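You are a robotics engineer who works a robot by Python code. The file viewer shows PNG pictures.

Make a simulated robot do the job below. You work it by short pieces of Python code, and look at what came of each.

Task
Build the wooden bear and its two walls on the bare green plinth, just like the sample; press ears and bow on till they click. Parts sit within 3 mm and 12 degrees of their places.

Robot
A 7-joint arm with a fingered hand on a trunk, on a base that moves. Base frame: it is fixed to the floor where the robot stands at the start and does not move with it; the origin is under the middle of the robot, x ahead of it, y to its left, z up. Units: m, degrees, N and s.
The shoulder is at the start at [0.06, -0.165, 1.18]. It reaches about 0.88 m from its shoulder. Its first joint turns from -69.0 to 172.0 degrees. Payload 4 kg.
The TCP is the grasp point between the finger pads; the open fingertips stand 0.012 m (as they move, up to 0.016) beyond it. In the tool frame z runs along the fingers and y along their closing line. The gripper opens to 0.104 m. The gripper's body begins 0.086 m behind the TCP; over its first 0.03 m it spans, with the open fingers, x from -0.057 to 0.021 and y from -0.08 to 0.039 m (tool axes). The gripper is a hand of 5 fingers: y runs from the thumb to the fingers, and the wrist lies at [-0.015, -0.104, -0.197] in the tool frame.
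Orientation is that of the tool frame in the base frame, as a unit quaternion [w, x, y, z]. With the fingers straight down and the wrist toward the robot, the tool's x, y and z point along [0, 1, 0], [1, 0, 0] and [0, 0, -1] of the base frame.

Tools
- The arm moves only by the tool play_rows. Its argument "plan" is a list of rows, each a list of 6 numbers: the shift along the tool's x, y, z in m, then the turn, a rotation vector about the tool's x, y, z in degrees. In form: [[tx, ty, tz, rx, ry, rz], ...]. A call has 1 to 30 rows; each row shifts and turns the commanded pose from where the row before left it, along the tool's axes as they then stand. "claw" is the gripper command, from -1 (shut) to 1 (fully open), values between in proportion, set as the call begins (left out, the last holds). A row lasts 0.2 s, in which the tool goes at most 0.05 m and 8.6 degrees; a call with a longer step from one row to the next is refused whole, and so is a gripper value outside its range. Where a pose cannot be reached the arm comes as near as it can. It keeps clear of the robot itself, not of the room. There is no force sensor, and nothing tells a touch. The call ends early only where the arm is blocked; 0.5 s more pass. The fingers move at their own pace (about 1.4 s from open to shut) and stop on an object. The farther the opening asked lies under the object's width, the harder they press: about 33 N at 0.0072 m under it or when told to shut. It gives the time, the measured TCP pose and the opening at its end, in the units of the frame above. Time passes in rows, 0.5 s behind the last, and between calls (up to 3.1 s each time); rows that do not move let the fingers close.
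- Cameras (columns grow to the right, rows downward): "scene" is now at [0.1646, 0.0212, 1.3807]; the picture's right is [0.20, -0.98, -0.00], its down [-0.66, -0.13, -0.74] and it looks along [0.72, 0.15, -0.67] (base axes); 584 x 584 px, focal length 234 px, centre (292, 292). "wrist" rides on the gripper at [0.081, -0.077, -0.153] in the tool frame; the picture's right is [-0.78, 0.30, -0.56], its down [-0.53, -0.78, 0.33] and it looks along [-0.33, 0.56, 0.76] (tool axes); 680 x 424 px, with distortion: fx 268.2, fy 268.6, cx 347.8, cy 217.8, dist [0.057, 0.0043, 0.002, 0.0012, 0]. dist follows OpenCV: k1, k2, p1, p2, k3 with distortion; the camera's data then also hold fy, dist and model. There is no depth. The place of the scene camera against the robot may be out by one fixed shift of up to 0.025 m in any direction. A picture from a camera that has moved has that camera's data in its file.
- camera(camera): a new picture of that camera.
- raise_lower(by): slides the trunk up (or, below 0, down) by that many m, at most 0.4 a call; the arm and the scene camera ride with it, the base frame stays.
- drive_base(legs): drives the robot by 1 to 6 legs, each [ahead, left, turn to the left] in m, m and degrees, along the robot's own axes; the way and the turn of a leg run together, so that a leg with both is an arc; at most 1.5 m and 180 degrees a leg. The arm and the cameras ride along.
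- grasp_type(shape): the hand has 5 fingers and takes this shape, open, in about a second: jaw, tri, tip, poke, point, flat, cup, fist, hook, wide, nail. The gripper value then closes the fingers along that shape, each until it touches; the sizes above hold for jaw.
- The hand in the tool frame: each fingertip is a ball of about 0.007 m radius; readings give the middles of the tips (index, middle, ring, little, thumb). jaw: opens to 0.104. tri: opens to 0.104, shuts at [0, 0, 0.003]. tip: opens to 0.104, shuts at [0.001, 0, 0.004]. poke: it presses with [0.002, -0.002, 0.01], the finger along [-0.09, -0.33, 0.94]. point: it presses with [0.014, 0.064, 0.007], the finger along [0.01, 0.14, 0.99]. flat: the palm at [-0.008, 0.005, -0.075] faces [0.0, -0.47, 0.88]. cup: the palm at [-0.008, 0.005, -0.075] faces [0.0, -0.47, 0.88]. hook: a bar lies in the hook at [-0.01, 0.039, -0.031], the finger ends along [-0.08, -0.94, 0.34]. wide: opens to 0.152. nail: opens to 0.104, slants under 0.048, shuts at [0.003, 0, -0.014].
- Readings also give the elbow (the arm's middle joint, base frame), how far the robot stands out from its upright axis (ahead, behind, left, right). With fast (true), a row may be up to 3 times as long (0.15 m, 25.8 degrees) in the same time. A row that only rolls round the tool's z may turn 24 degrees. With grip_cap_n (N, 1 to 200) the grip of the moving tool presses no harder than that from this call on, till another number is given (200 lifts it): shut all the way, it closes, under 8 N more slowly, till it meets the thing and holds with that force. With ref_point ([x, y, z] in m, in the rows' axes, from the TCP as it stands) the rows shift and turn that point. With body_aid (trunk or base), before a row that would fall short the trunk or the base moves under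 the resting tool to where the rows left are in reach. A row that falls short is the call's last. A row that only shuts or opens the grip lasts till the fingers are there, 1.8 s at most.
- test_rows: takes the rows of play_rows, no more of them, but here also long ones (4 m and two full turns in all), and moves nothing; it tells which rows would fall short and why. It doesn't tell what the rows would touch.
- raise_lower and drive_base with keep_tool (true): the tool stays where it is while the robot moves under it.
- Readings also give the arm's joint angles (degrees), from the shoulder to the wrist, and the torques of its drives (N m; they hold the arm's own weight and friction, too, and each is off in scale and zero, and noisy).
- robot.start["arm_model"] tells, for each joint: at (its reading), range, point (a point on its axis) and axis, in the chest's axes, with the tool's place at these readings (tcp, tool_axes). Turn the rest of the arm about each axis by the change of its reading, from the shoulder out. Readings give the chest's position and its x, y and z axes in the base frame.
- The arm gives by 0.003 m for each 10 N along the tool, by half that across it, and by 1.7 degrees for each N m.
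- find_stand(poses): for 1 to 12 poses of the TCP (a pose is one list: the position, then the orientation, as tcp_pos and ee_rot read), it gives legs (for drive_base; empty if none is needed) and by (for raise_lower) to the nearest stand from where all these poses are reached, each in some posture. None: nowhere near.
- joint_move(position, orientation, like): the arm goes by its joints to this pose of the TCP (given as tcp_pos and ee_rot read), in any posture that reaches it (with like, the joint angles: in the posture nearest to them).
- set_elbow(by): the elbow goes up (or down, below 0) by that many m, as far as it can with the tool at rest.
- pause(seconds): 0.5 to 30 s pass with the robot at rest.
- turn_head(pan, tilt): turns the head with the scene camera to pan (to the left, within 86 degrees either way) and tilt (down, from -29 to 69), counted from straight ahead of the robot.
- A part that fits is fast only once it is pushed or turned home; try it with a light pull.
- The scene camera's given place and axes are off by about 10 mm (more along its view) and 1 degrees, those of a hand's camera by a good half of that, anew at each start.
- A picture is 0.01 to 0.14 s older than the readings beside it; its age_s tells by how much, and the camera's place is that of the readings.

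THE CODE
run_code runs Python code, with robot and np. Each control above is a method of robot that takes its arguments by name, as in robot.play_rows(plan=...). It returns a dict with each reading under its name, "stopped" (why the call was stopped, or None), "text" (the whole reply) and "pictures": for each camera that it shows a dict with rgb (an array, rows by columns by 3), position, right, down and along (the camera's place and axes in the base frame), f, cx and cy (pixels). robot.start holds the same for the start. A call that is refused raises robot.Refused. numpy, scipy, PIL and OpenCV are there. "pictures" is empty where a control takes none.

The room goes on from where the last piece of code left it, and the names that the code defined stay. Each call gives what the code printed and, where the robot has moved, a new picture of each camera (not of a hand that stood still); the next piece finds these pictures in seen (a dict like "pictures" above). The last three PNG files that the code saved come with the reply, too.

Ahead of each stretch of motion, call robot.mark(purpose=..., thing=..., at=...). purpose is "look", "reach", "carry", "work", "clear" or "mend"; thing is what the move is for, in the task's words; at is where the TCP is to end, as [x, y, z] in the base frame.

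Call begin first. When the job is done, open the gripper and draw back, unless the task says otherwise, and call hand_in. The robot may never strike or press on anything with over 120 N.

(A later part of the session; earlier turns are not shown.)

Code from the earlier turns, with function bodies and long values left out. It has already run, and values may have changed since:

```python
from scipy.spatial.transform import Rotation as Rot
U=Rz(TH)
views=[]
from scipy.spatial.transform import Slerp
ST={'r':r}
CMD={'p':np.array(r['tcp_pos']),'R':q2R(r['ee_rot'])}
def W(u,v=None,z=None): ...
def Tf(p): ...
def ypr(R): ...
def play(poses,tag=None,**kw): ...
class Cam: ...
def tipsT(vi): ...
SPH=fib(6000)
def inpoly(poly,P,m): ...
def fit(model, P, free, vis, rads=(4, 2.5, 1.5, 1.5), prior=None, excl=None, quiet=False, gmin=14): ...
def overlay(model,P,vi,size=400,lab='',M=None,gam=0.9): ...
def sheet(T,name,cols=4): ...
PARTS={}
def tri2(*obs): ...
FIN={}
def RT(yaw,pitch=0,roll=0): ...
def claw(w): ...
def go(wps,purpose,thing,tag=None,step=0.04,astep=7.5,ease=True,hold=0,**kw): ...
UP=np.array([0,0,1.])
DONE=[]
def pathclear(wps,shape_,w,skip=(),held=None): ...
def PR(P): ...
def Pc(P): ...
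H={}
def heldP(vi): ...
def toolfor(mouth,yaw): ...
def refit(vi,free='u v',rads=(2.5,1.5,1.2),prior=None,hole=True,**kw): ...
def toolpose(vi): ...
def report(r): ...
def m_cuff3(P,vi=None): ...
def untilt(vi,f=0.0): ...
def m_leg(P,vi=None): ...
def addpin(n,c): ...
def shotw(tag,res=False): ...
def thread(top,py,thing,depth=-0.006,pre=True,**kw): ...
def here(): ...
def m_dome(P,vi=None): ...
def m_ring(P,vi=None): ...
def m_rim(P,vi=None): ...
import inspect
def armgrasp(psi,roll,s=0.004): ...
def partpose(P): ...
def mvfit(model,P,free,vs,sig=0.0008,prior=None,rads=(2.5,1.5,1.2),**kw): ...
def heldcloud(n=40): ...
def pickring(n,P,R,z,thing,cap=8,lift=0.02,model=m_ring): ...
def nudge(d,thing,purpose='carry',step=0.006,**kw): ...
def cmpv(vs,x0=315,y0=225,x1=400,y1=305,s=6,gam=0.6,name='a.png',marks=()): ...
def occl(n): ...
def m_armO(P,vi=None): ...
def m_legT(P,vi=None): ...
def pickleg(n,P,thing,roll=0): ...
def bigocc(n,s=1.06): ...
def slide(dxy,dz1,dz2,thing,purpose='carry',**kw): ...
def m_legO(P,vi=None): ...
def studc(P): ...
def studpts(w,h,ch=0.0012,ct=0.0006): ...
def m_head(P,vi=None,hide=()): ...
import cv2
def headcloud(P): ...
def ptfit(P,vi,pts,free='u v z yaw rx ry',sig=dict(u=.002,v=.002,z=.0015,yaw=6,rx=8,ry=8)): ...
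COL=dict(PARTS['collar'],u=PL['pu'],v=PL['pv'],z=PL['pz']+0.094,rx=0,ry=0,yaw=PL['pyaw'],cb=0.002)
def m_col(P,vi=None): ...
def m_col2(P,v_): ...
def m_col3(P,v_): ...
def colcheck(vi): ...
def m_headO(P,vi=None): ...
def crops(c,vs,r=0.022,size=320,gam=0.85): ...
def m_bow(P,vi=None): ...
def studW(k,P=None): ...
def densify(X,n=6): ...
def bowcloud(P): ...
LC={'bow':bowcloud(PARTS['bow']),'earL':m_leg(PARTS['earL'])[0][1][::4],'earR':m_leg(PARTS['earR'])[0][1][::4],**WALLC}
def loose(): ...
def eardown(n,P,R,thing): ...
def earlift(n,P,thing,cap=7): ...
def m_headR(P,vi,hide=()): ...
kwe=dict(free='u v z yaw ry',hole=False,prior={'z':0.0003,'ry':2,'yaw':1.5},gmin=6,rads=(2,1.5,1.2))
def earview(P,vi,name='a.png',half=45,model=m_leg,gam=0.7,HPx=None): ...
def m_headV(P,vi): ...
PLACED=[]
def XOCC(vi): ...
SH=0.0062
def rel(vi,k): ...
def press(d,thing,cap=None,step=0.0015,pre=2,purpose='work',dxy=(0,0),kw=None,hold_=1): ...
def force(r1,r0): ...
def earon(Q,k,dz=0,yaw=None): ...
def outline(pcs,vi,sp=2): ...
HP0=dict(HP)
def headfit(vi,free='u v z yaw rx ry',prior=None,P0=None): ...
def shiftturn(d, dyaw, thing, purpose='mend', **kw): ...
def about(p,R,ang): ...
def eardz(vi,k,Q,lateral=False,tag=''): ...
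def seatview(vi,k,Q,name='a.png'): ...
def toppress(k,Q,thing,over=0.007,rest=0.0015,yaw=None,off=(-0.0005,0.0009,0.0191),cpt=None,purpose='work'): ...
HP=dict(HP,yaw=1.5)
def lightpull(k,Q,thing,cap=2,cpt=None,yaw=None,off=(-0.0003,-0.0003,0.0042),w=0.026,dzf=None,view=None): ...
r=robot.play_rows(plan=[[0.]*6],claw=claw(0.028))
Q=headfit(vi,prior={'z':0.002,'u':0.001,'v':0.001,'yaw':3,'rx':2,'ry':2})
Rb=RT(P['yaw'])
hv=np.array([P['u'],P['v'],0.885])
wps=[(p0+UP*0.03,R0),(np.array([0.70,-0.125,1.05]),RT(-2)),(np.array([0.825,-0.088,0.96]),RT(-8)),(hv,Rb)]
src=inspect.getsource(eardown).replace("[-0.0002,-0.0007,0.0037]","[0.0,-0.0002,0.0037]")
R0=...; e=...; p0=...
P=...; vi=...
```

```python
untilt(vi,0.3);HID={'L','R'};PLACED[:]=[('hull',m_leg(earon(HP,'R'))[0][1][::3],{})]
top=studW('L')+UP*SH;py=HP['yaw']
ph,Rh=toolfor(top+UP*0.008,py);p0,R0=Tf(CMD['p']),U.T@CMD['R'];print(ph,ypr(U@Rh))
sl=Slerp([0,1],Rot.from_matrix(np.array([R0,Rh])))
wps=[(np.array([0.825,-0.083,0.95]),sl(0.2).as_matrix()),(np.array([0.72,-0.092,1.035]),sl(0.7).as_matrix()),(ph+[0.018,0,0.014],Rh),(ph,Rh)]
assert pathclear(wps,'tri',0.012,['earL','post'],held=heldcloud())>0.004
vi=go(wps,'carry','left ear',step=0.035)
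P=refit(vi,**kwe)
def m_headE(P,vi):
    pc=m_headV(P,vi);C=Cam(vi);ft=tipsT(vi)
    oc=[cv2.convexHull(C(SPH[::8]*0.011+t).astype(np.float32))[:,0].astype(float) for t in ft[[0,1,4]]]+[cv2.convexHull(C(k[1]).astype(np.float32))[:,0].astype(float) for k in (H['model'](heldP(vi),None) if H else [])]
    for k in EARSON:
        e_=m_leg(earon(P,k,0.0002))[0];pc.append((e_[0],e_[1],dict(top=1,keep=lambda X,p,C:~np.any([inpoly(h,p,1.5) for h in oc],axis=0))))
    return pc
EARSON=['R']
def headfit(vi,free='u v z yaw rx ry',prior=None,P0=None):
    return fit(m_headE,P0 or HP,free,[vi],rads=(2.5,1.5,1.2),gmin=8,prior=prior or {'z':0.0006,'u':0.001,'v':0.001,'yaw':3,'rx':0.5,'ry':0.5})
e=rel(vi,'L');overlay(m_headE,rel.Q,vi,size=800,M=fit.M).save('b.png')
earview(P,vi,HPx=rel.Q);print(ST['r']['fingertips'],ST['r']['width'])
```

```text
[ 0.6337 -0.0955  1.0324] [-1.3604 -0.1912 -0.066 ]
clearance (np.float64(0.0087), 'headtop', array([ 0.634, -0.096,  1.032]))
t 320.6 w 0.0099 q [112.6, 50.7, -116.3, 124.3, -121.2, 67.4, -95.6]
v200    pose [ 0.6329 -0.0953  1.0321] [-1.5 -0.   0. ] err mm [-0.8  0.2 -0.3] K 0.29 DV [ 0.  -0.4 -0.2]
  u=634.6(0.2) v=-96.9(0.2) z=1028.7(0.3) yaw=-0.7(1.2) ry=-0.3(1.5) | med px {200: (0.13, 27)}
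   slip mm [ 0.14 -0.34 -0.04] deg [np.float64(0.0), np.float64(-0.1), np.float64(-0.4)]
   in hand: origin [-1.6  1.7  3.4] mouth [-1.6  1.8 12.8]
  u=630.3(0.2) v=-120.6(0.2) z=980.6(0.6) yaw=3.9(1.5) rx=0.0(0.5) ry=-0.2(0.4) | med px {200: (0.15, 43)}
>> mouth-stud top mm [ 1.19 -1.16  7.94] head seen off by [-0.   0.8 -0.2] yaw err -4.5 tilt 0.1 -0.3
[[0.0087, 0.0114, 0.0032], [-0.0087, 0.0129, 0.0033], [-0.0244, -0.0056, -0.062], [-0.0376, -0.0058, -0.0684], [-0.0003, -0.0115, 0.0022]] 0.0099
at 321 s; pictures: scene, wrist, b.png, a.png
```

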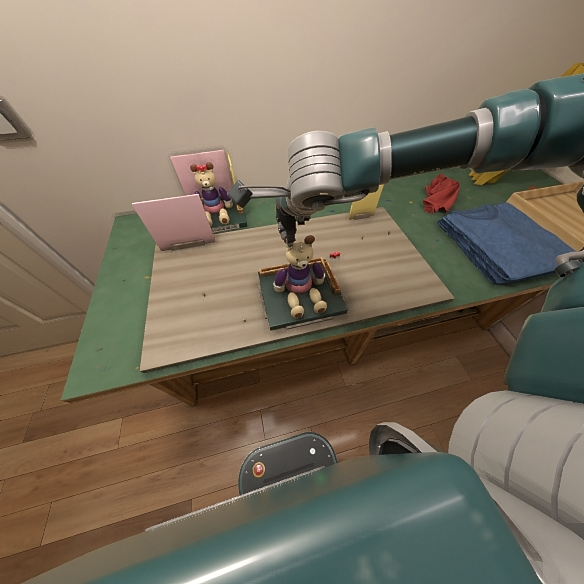

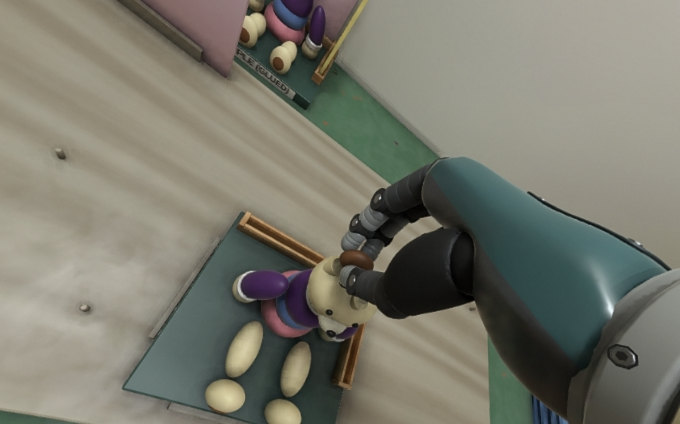

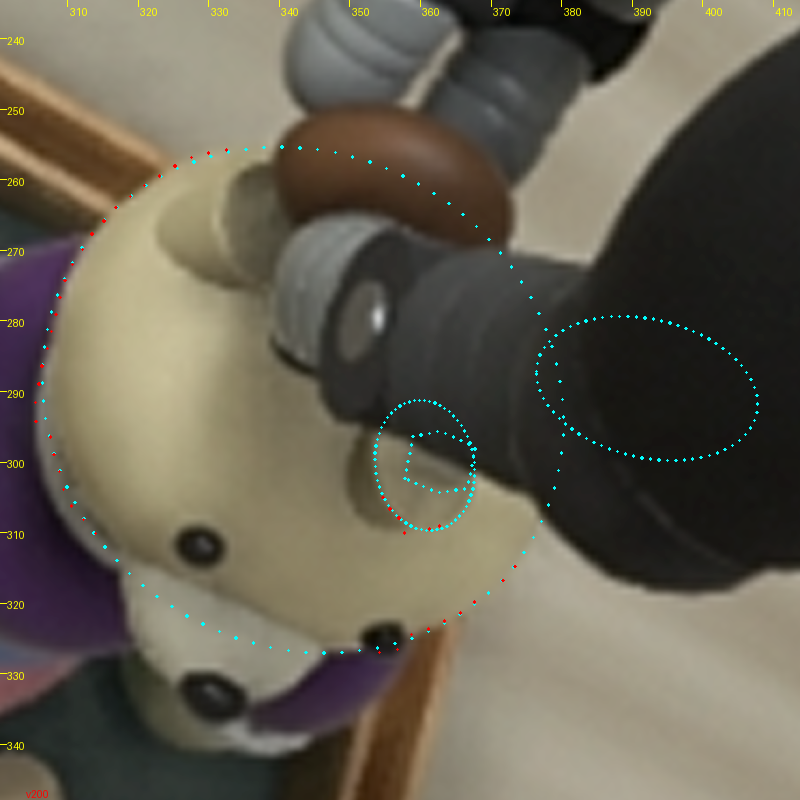

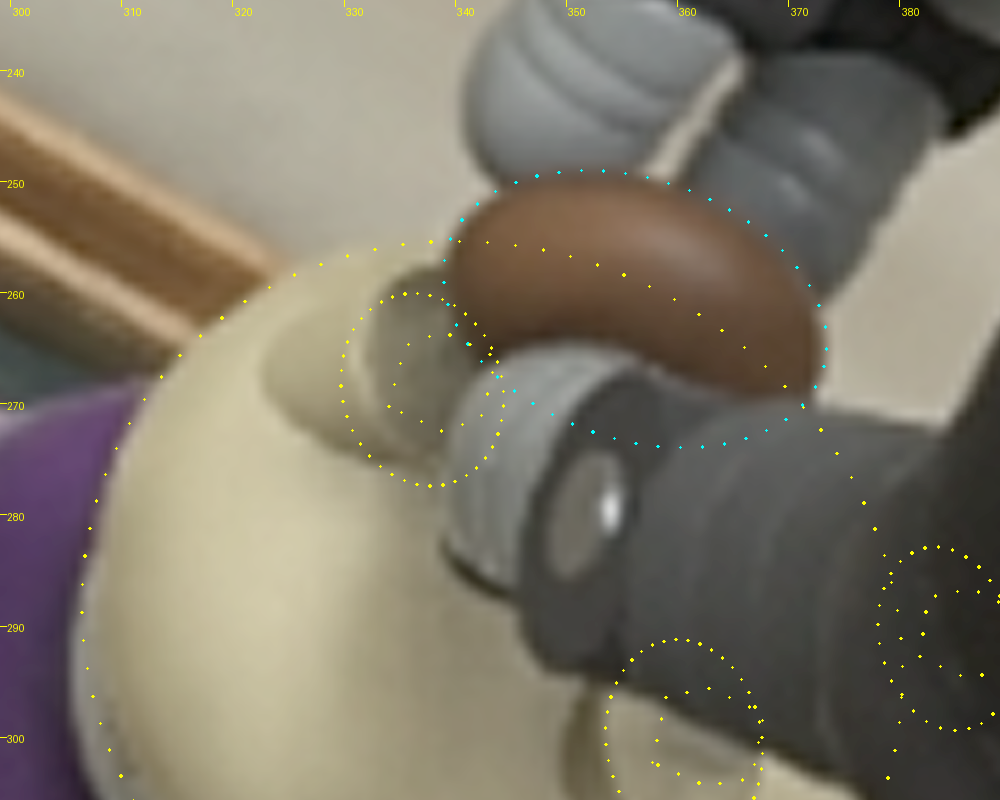

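```python
def m_face(P,vi=None):
    c=Pc(P);R=PR(P);pc=[]
    for s in(1,-1): pc.append(('hull',(SPH[::3]*P['er']+[P['fx'],s*P['fy'],P['fz']])@R.T+c,dict(top=1)))
    pc.append(('hull',(SPH[::3]*[P['na'],P['nb'],P['nc']]+[P['nx'],0,P['nz']])@R.T+c,dict(top=1)))
    return pc
# head poses in the views used for the calibration
HID={'R'};sv=dict(H);H.clear();PLACED[:]=[];EARSON=[]
HV={}
for v,P0_ in ((178,HP0),(179,HP0),(195,dict(HP0,yaw=-0.1)),(191,dict(HP0,yaw=1.5))):
    HV[v]=fit(m_headV,P0_,'u v z yaw',[v],rads=(2.5,1.5,1.2),gmin=8,prior={'z':0.0004})
HID=set()
for v in (145,147,9,8):
    HV[v]=fit(m_head,dict(HP0,**{k:PARTS['head'][k] for k in('u','v','z','yaw')}),'u v z yaw',[v],rads=(2.5,1.5,1.2),gmin=8,prior={'z':0.0004,'yaw':0.3})
H.update(sv)
e1=tri2((145,348.5,161),(9,463,383));n1=tri2((145,357.5,167),(9,463,404));Pb=HV[145]
print(PR(Pb).T@(e1-Pc(Pb)),PR(Pb).T@(n1-Pc(Pb)))
e1=PR(Pb).T@(e1-Pc(Pb));n1=PR(Pb).T@(n1-Pc(Pb))
FACE=dict(er=.003,fx=e1[0],fy=e1[1],fz=e1[2],na=.003,nb=.0045,nc=.003,nx=n1[0],nz=n1[2])
mf=lambda P,vi:m_face(dict(HV[vi],**P))
FACE=fit(mf,FACE,list(FACE),[178,179,195,191,145,147,9,8],rads=(3,2,1.5,1.2),gmin=15,prior={k:0.002 for k in FACE})
sheet([overlay(mf,FACE,v,size=300,M=fit.M) for v in HV],'a.png')
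```

```text
u=631.3(0.1) v=-121.9(0.1) z=980.5(0.2) yaw=-1.1(0.2) | med px {178: (0.15, 142)}
  u=629.9(0.1) v=-121.7(0.1) z=979.9(0.2) yaw=-1.2(0.2) | med px {179: (0.15, 141)}
  u=629.4(0.1) v=-121.8(0.1) z=980.4(0.2) yaw=-0.1(0.2) | med px {195: (0.13, 139)}
  u=630.4(0.1) v=-121.1(0.1) z=979.8(0.2) yaw=1.6(0.2) | med px {191: (0.14, 141)}
  u=574.9(0.1) v=-486.9(0.3) z=864.1(0.2) yaw=-14.9(0.1) | med px {145: (0.24, 183)}
  u=575.3(0.1) v=-486.6(0.2) z=864.9(0.2) yaw=-14.9(0.1) | med px {147: (0.18, 160)}
  u=575.2(0.1) v=-487.5(0.5) z=864.7(0.3) yaw=-14.7(0.2) | med px {9: (0.18, 69)}
  u=575.3(0.1) v=-487.8(0.5) z=864.6(0.4) yaw=-14.9(0.2) | med px {8: (0.18, 81)}
[-0.0252  0.0162  0.0123] [-0.036   0.0038  0.0021]
  er=1.2(0.1) fx=-25.4(0.1) fy=15.3(0.1) fz=12.6(0.1) na=2.3(0.1) nb=4.2(0.1) nc=-1.4(0.6) nx=-36.7(0.0) nz=-1.2(0.1) | med px {178: (0.25, 20), 179: (0.18, 21), 195: (0.26, 20), 191: (0.18, 20), 145: (0.3, 17), 147: (0.59, 15), 9: (0.34, 16), 8: (0.42, 15)}
at 321 s; pictures: a.png
```

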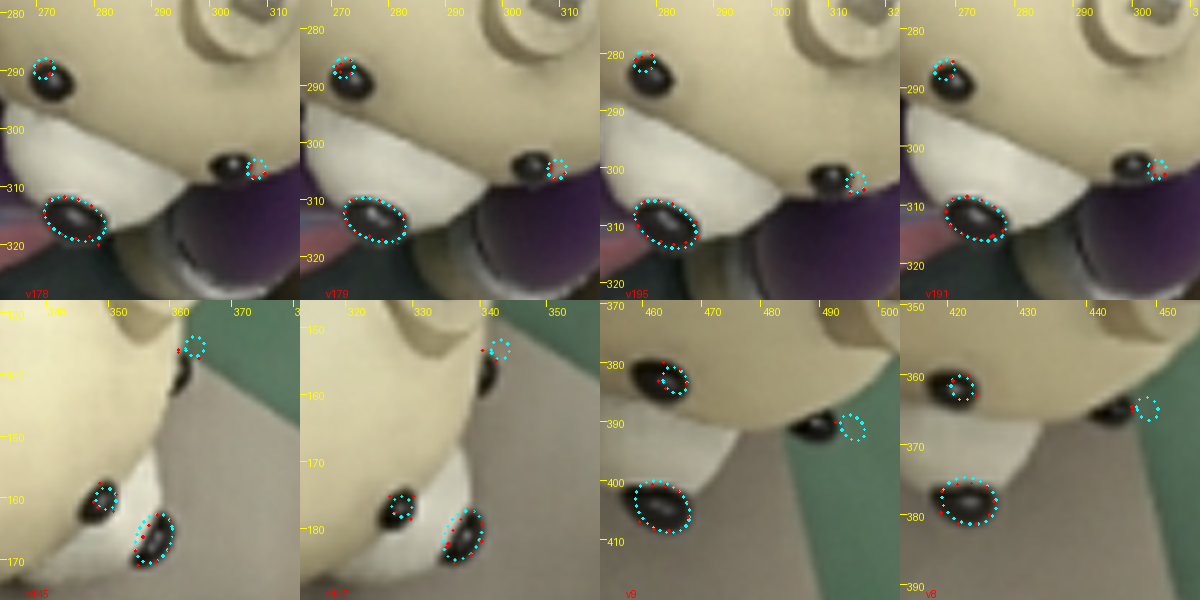

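```python
def m_face(P,vi=None):
    c=Pc(P);R=PR(P)
    return [('hull',(SPH[::3]*P['er']+[P['fx'],P['fy'],P['fz']])@R.T+c,dict(top=1)),('hull',(SPH[::3]*[P['na'],P['nb'],P['nc']]+[P['nx'],0,P['nz']])@R.T+c,dict(top=1))]
def loc(v,u,w):
    C=Cam(v);R=PR(HV[v]);return R.T@(C.c-Pc(HV[v])),R.T@C.ray(u,w)
A=np.zeros((3,3));b=np.zeros(3)
for o_,r_ in (loc(178,272.5,291.8),loc(145,348.3,160.7),loc(9,461,383),loc(195,279,283.5)):
    M_=np.eye(3)-np.outer(r_,r_);A+=M_;b+=M_@o_
e1=np.linalg.solve(A,b);print(e1)
FACE=dict(er=.0026,fx=e1[0],fy=e1[1],fz=e1[2],na=.0024,nb=.0042,nc=.0026,nx=-0.0365,nz=-0.001)
FACE=fit(mf,FACE,list(FACE),[178,179,195,191,145,147,9,8],rads=(2,1.5,1.2),gmin=15,prior={k:0.001 for k in FACE})
sheet([overlay(mf,FACE,v,size=300,M=fit.M) for v in HV],'a.png')
HID={'R'};EARSON=['R'];PLACED[:]=[('hull',m_leg(earon(HP,'R'))[0][1][::3],{})]
def m_headF(P,vi):
    pc=m_headE(P,vi);C=Cam(vi);cp=cv2.convexHull(C(m_cuff3(COL)[0][1]).astype(np.float32))[:,0].astype(float)
    k0=pc[0][2]['keep'];pc[0]=(pc[0][0],pc[0][1],dict(pc[0][2],keep=lambda X,p,C:k0(X,p,C)&~inpoly(cp,p,2.5)))
    for j in (1,4,7):   # studs count only if their top is in view
        if 'occ' not in pc[j][2] and not pc[j][2]['keep'](pc[j][1],C(pc[j][1]),C).all(): pc[j]=(pc[j][0],pc[j][1],dict(occ=1))
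    return pc+m_face(dict(P,**FACE))
def headfit(vi,free='u v z yaw rx ry',prior=None,P0=None):
    return fit(m_headF,P0 or HP,free,[vi],rads=(2.5,1.5,1.2),gmin=8,prior=prior or {'z':0.0005,'u':0.001,'v':0.001,'yaw':1,'rx':0.2,'ry':0.2})
vi=200;e=rel(vi,'L');overlay(m_headF,rel.Q,vi,size=800,M=fit.M).save('b.png')
```

```text
[-0.0254  0.013   0.0086]
  er=2.2(0.0) fx=-25.6(0.1) fy=13.2(0.1) fz=9.4(0.1) na=2.2(0.1) nb=4.0(0.1) nc=3.2(0.2) nx=-36.6(0.0) nz=-1.9(0.1) | med px {178: (0.19, 21), 179: (0.18, 21), 195: (0.23, 21), 191: (0.13, 20), 145: (0.28, 17), 147: (0.32, 17), 9: (0.26, 23), 8: (0.33, 20)}
  u=630.7(0.1) v=-121.0(0.2) z=980.9(0.4) yaw=-0.3(0.3) rx=0.2(0.2) ry=-0.0(0.2) | med px {200: (0.17, 58)}
>> mouth-stud top mm [-1.14 -0.39  7.58] head seen off by [0.4 0.4 0. ] yaw err -0.3 tilt 0.1 -0.3
at 321 s; pictures: a.png, b.png
```

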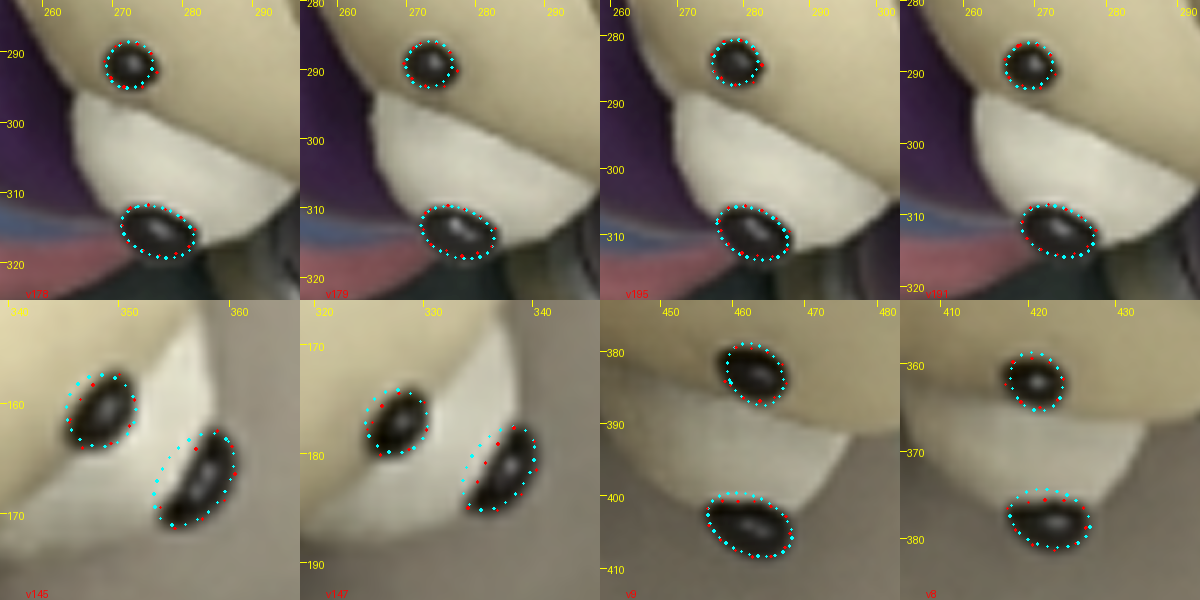

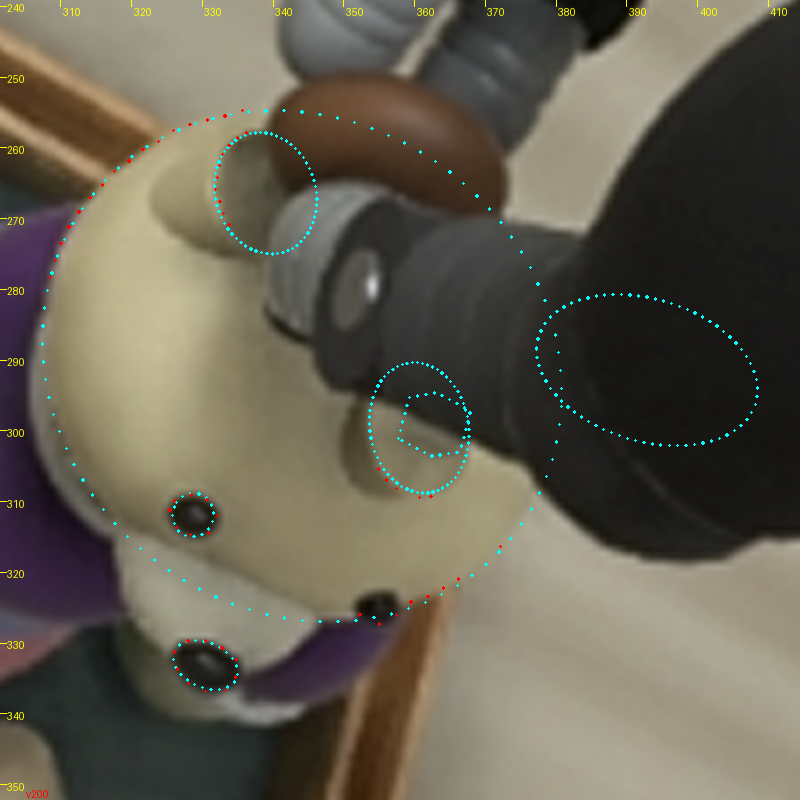

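```python
HP['z']=0.9803;e=rel(vi,'L')
vi=nudge([-e[0]*0.75,-e[1]*0.75,0.0025-e[2]],'left ear',**kwe);e=rel(vi,'L')
earview(heldP(vi),vi,HPx=rel.Q);vref=vi
if np.hypot(*e[:2])<0.0009:
    c0=H['c'].copy();vi=slide(-e[:2]*0.6,-0.001,-0.0042-e[2],'left ear',**kwe);e=rel(vi,'L')
    cmpv([vref,vi],x0=310,y0=235,x1=390,y1=295,s=9,gam=0.7,name='b.png');print(force(ST['r'],views[vref]['r']),ST['r']['fingertips'])
```

```text
u=630.8(0.2) v=-121.1(0.2) z=980.5(0.4) yaw=-0.3(0.3) rx=0.2(0.3) ry=0.0(0.2) | med px {200: (0.17, 58)}
>> mouth-stud top mm [-1.22 -0.26  7.93] head seen off by [0.5 0.3 0.2] yaw err -0.4 tilt 0.1 -0.3
t 321.4 w 0.0099 q [112.0, 50.5, -116.5, 124.1, -121.9, 67.1, -95.3]
v201    pose [ 0.6337 -0.0948  1.0286] [-1.4  0.   0. ] err mm [-0.7  0.5  1.7] K 0.61 DV [ 0.2 -0.5  0.2]
  u=635.2(0.2) v=-96.4(0.2) z=1025.2(0.3) yaw=-0.7(1.2) ry=0.5(1.6) | med px {201: (0.13, 26)}
   slip mm [-0.21  0.09  0.03] deg [np.float64(0.0), np.float64(0.9), np.float64(-0.1)]
   in hand: origin [-1.5  1.5  3.4] mouth [-1.5  1.4 12.8]
  u=631.1(0.1) v=-121.3(0.2) z=980.6(0.4) yaw=0.2(0.3) rx=0.4(0.3) ry=0.1(0.2) | med px {201: (0.14, 50)}
>> mouth-stud top mm [-0.85  0.52  4.25] head seen off by [0.8 0.1 0.3] yaw err -0.8 tilt 0.1 0.5
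at 321 s; pictures: scene, wrist, a.png
```

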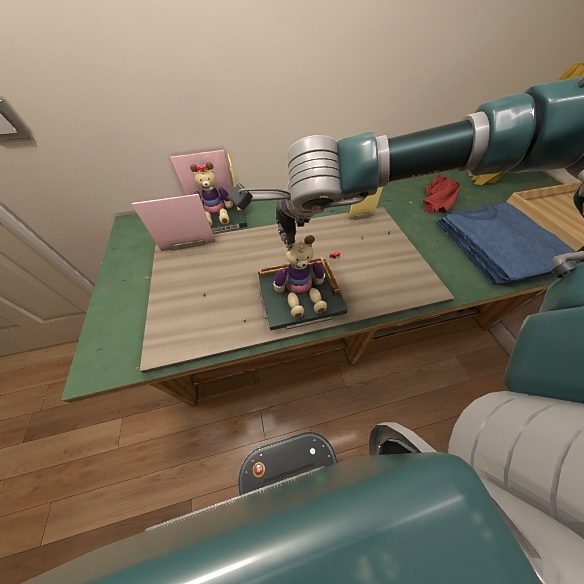

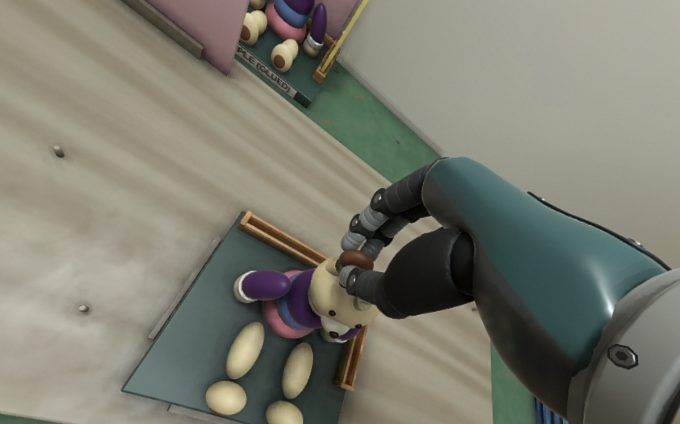

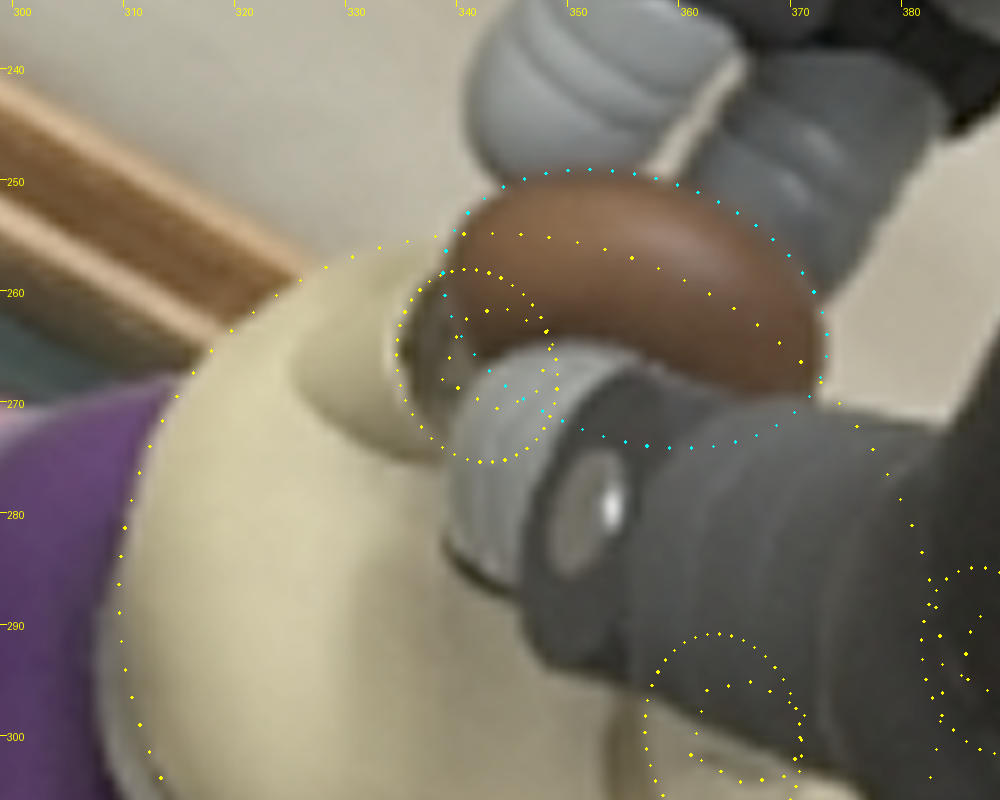

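```python
c0=H['c'].copy();vi=slide([0.0007,-0.0002],-0.002,-0.008,'left ear',**kwe);e=rel(vi,'L')
cmpv([vref,vi],x0=310,y0=235,x1=390,y1=295,s=9,gam=0.7,name='b.png');print(force(ST['r'],views[vref]['r']),ST['r']['fingertips'])
```

```text
t 322.3 w 0.0099 q [110.9, 50.2, -116.8, 123.6, -123.0, 66.6, -94.9]
v202    pose [ 0.6358 -0.0949  1.02  ] [-1.4 -0.1  0.1] err mm [1.1 0.3 0.1] K 0.4 DV [-0.  -0.7 -0.1]
  u=637.2(0.2) v=-96.4(0.2) z=1016.7(0.3) yaw=-1.0(1.2) ry=1.0(1.3) | med px {202: (0.11, 26)}
   slip mm [-0.13 -0.   -0.  ] deg [np.float64(0.0), np.float64(0.3), np.float64(-0.3)]
   in hand: origin [-1.5  1.4  3.4] mouth [-1.5  1.2 12.8]
  u=631.2(0.1) v=-121.3(0.2) z=980.3(0.4) yaw=-0.9(0.3) rx=0.0(0.2) ry=0.1(0.2) | med px {202: (0.17, 45)}
>> mouth-stud top mm [ 0.45  0.42 -3.78] head seen off by [ 0.9  0.1 -0. ] yaw err -0.1 tilt 0.2 1.0
[-0.6 -0.1  0.5] [[0.0087, 0.0114, 0.0032], [-0.0087, 0.0129, 0.0033], [-0.0253, -0.0057, -0.0638], [-0.0376, -0.0058, -0.0684], [-0.0003, -0.0115, 0.0022]]
at 322 s; pictures: scene, wrist, b.png
```

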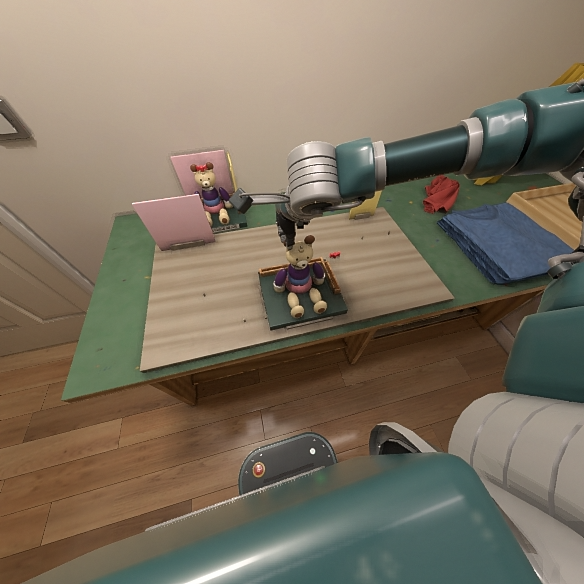

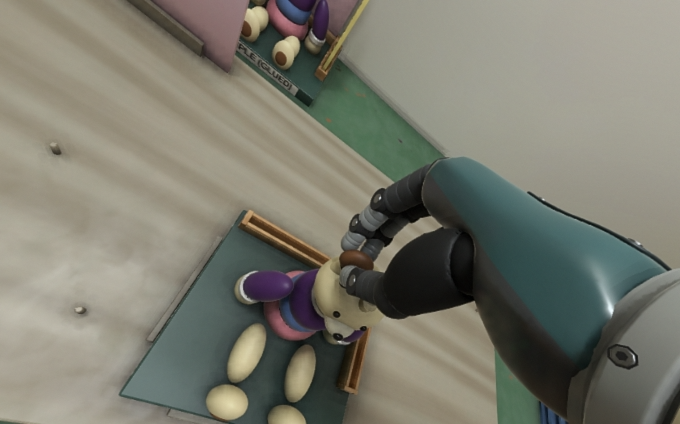

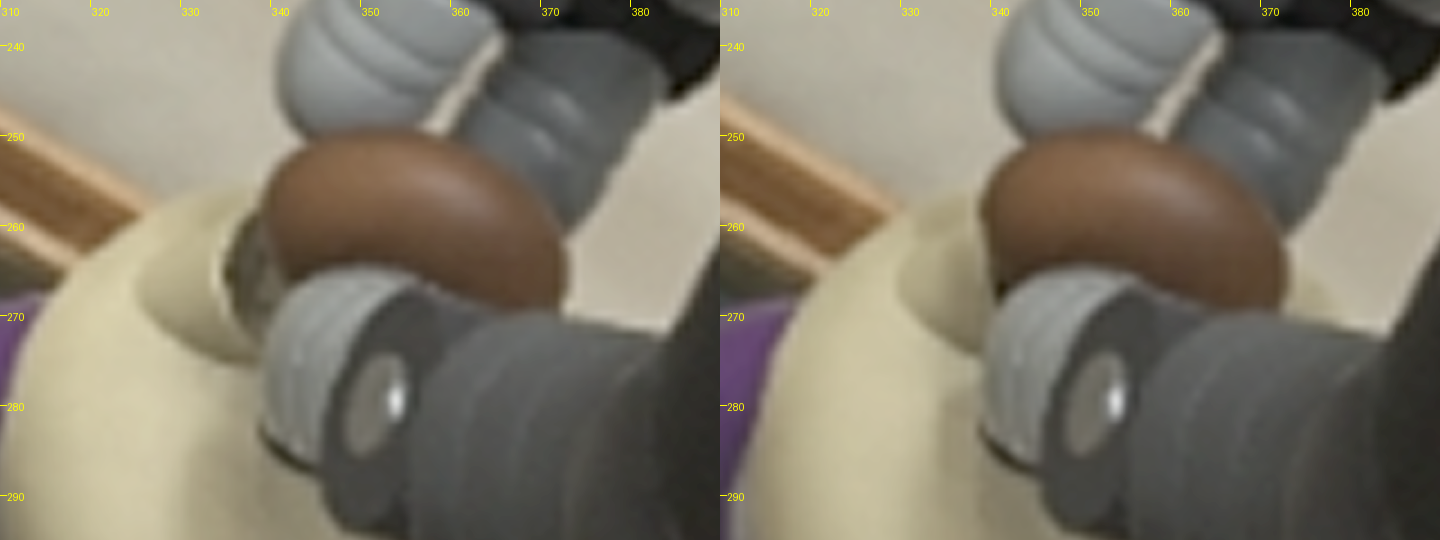

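```python
Q=rel.Q;ST['last']=dict(H);H.clear();LC.pop('earL',None);PLACED.append(('hull',m_leg(earon(HP,'L',0.001))[0][1][::3],{}));HID={'L','R'}
c=Pc(earon(Q,'L',0.0015));R=RT(-0.5);OFFP=np.array([-0.0003,0.0005,0.0193]);pc=c-R@OFFP;p0,R0=Tf(CMD['p']),U.T@CMD['R']
L=[(W(p0),U@R0),(W(p0+UP*0.002),U@R0),(W(p0+UP*0.011),U@R0),(W(pc+UP*0.004),U@R)]
robot.mark(purpose='work',thing='left ear',at=[float(x) for x in L[-1][0]]);play(L,claw=claw(0.024));vi=shotw('left ear');vpre=vi
Q=headfit(vi);F=eardz(vi,'L',Q);seatview(vi,'L',Q)
p,Rr=toolpose(vi);e=Pc(earon(Q,'L',F['dz']))+[F['du'],F['dv'],0]-p-Rr@OFFP;print(e*1000)
```

```text
t 324.5 w 0.024 q [113.0, 51.2, -115.6, 123.6, -119.8, 66.8, -98.2]
v203    pose [ 0.6358 -0.0984  1.0388] [-0.3  0.1 -0.1] err mm [-0.3 -1.9 -0.2] K 0.3 DV [0.7 0.3 0.9]
  u=630.9(0.1) v=-123.1(0.2) z=980.2(0.4) yaw=-0.3(0.2) rx=0.1(0.2) ry=0.1(0.3) | med px {203: (0.11, 49)}
  dz=1.9(0.5) du=0.4(0.3) dv=0.1(0.2) yaw=-0.4(0.9) | med px {203: (0.09, 28)}
[ 0.1651  0.2793 -3.5085]
at 325 s; pictures: scene, wrist, a.png
```

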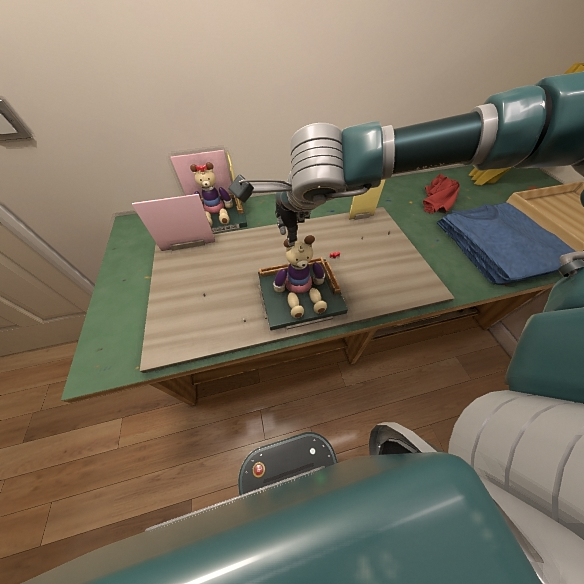

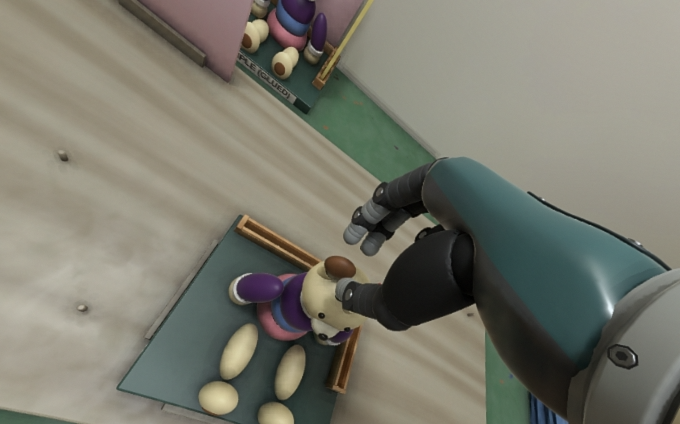

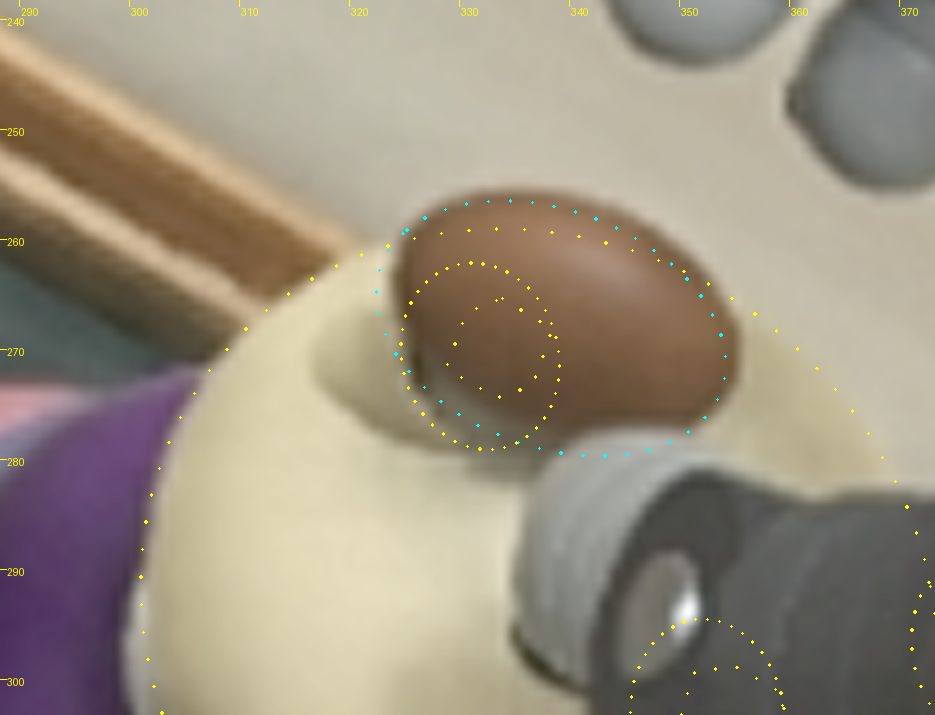

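```python
vi=press(0.0138,'left ear',cap=33,pre=1,step=0.002,dxy=e[:2]*0.7+[-0.0004,0])
print('force on the hand',force(ST['r'],views[vpre]['r']))
Q=headfit(vi,prior={'z':0.0005,'u':0.001,'v':0.001,'yaw':2,'rx':2,'ry':2});F=eardz(vi,'L',Q);seatview(vi,'L',Q,'b.png')
p0,R0=Tf(CMD['p']),U.T@CMD['R']
robot.mark(purpose='work',thing='left ear',at=[float(x) for x in W(p0+UP*0.012)])
play([(W(p0+UP*d),U@R0) for d in(0.004,0.009,0.012)])
r=robot.play_rows(plan=[[0.]*6],claw=claw(0.026));ST['r']=r;vi=shotw('left ear')
Q=headfit(vi,prior={'z':0.0005,'u':0.001,'v':0.001,'yaw':2,'rx':.3,'ry':.3});F=eardz(vi,'L',Q);seatview(vi,'L',Q)
```

```text
t 327.4 w 0.0002 q [111.8, 51.0, -115.7, 123.4, -121.5, 66.2, -97.3]
v204    pose [ 0.6349 -0.0944  1.0336] [-0.4  0.4  0.2] err mm [-0.8  2.5  8.4] K 0.28 DV [-0.1 -0.1 -0.3]
   give mm [-0.8  2.5  8.4] reading [-0.6  1.7  8. ] [5.9, -1.55, 0.52, -1.02, 0.23, 0.33, -0.22] 0.0002 [0.0092, 0.0044, 0.0048] [-0.01, 0.0019, 0.0022] [0.0009, 0.0016, 0.0017]
force on the hand [-2.5  1.2 16. ]
  u=630.4(0.1) v=-120.3(0.2) z=980.7(0.5) yaw=-2.0(0.3) rx=-2.4(0.3) ry=1.5(0.4) | med px {204: (0.12, 80)}
  dz=0.6(0.6) du=0.1(0.2) dv=0.3(0.2) yaw=-1.2(1.5) | med px {204: (0.05, 19)}
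t 328.5 w 0.0002 q [112.4, 51.2, -115.3, 123.6, -120.3, 67.0, -98.0]
v205    pose [ 0.6346 -0.0959  1.0363] [-0.5 -0.1  0. ] err mm [-1.1  1.  -0.9] K 0.28 DV [-0.1 -0.2 -0.4]
  u=629.2(0.1) v=-121.2(0.2) z=980.1(0.4) yaw=-2.9(0.2) rx=0.0(0.3) ry=-0.0(0.3) | med px {205: (0.13, 46)}
  dz=0.4(0.3) du=-0.0(0.1) dv=0.0(0.1) yaw=-1.0(0.8) | med px {205: (0.07, 29)}
at 330 s; pictures: scene, wrist, b.png, a.png
```

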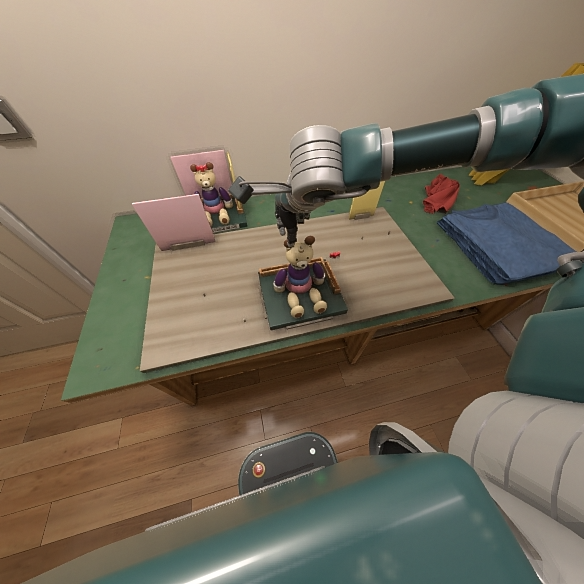

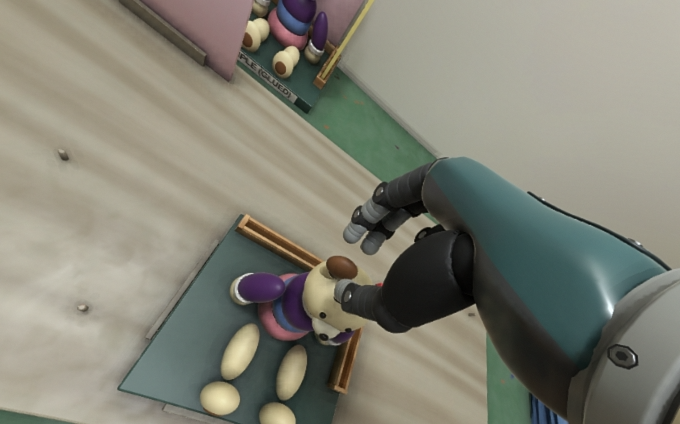

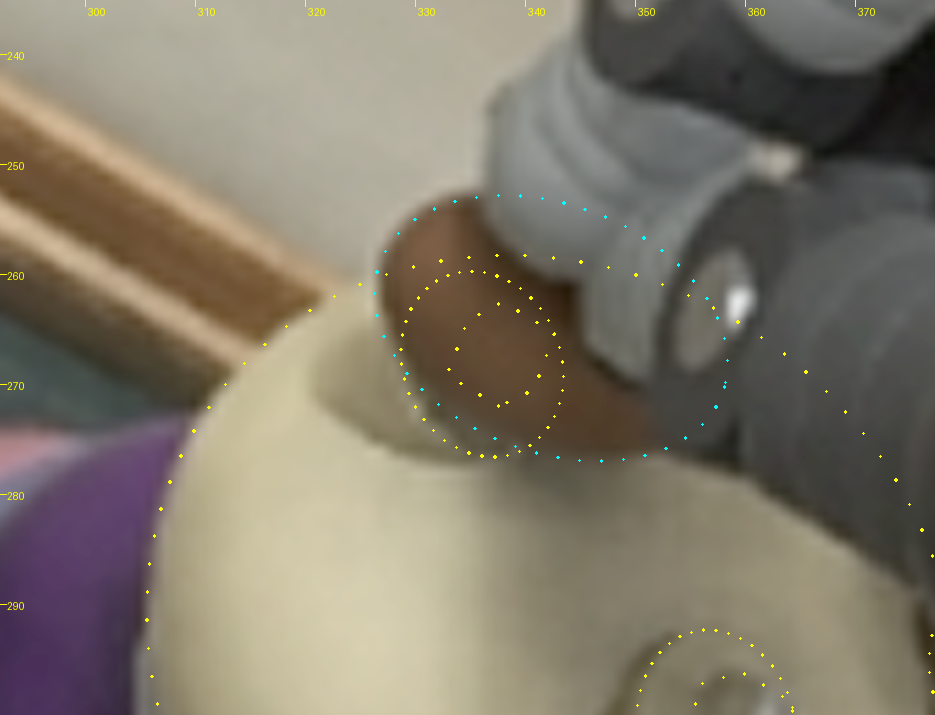

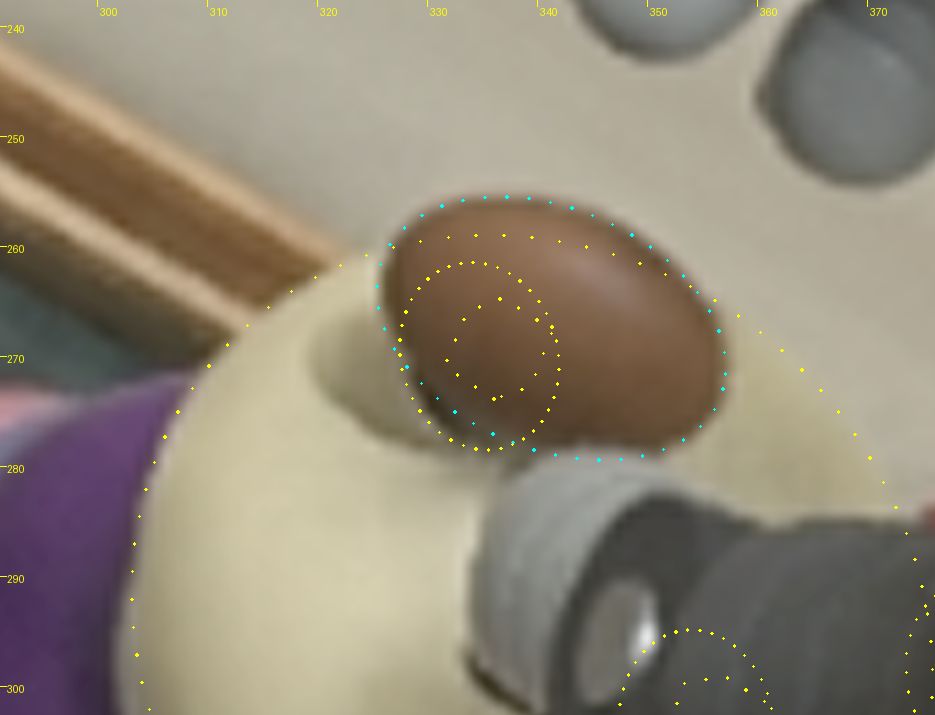

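```python
HP['yaw']=-2.9;PLACED[:]=[('hull',m_leg(earon(HP,k))[0][1][::3],{}) for k in 'LR']
vi,Q,F=lightpull('L',Q,'left ear')
```

```text
t 330.8 w 0.0248 q [109.7, 50.2, -116.7, 123.6, -124.6, 67.3, -92.9]
v206    pose [ 0.6363 -0.0975  1.018 ] [-2.8  0.2  0. ] err mm [ 0.7 -0.9 -0.6] K 0.24 DV [ 0.4 -0.   0.7]
t 332.0 w 0.0081 q [109.8, 50.3, -116.7, 123.7, -124.6, 67.3, -93.0]
v207    pose [ 0.6364 -0.0966  1.0187] [-2.8  0.2  0.1] err mm [0.6 0.2 0.2] K 0 DV [-0.1 -0.8 -0. ]
[0.0092, 0.0101, 0.0043] [-0.0088, 0.0104, 0.0037] [-0.0001, -0.0151, 0.0029]
  u=630.3(0.1) v=-121.3(0.2) z=980.4(0.4) yaw=0.4(0.3) rx=0.0(0.2) ry=0.0(0.2) | med px {207: (0.15, 41)}
  dz=0.5(0.4) du=-0.1(0.2) dv=-0.2(0.2) yaw=-0.9(1.2) | med px {207: (0.1, 28)}
t 333.0 w 0.0081 q [110.1, 50.3, -116.5, 123.7, -124.1, 67.5, -93.2]
v208    pose [ 0.6363 -0.0966  1.0207] [-2.9  0.1  0.1] err mm [ 0.5  0.2 -0.9] K 0.25 DV [-0.1 -0.6 -0.2]
   give mm [ 0.5  0.2 -0.9] reading [-0.6  0.  -0.9] [14.54, -1.68, 6.85, -0.27, -0.86, -0.19, 0.1] 0.0081 [0.0077, 0.0104, 0.0032] [-0.0088, 0.0104, 0.0037] [-0.0001, -0.0151, 0.0029]
force [ 0.2 -0.1 -2.5]
  u=630.1(0.2) v=-120.8(0.3) z=982.1(0.8) yaw=-0.4(0.4) rx=1.0(0.8) ry=-0.4(0.6) | med px {208: (0.14, 40)}
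  dz=-0.3(0.6) du=-0.2(0.3) dv=-0.3(0.3) yaw=-0.8(1.3) | med px {208: (0.08, 27)}
at 333 s; pictures: scene, wrist, b.png, a.png
```

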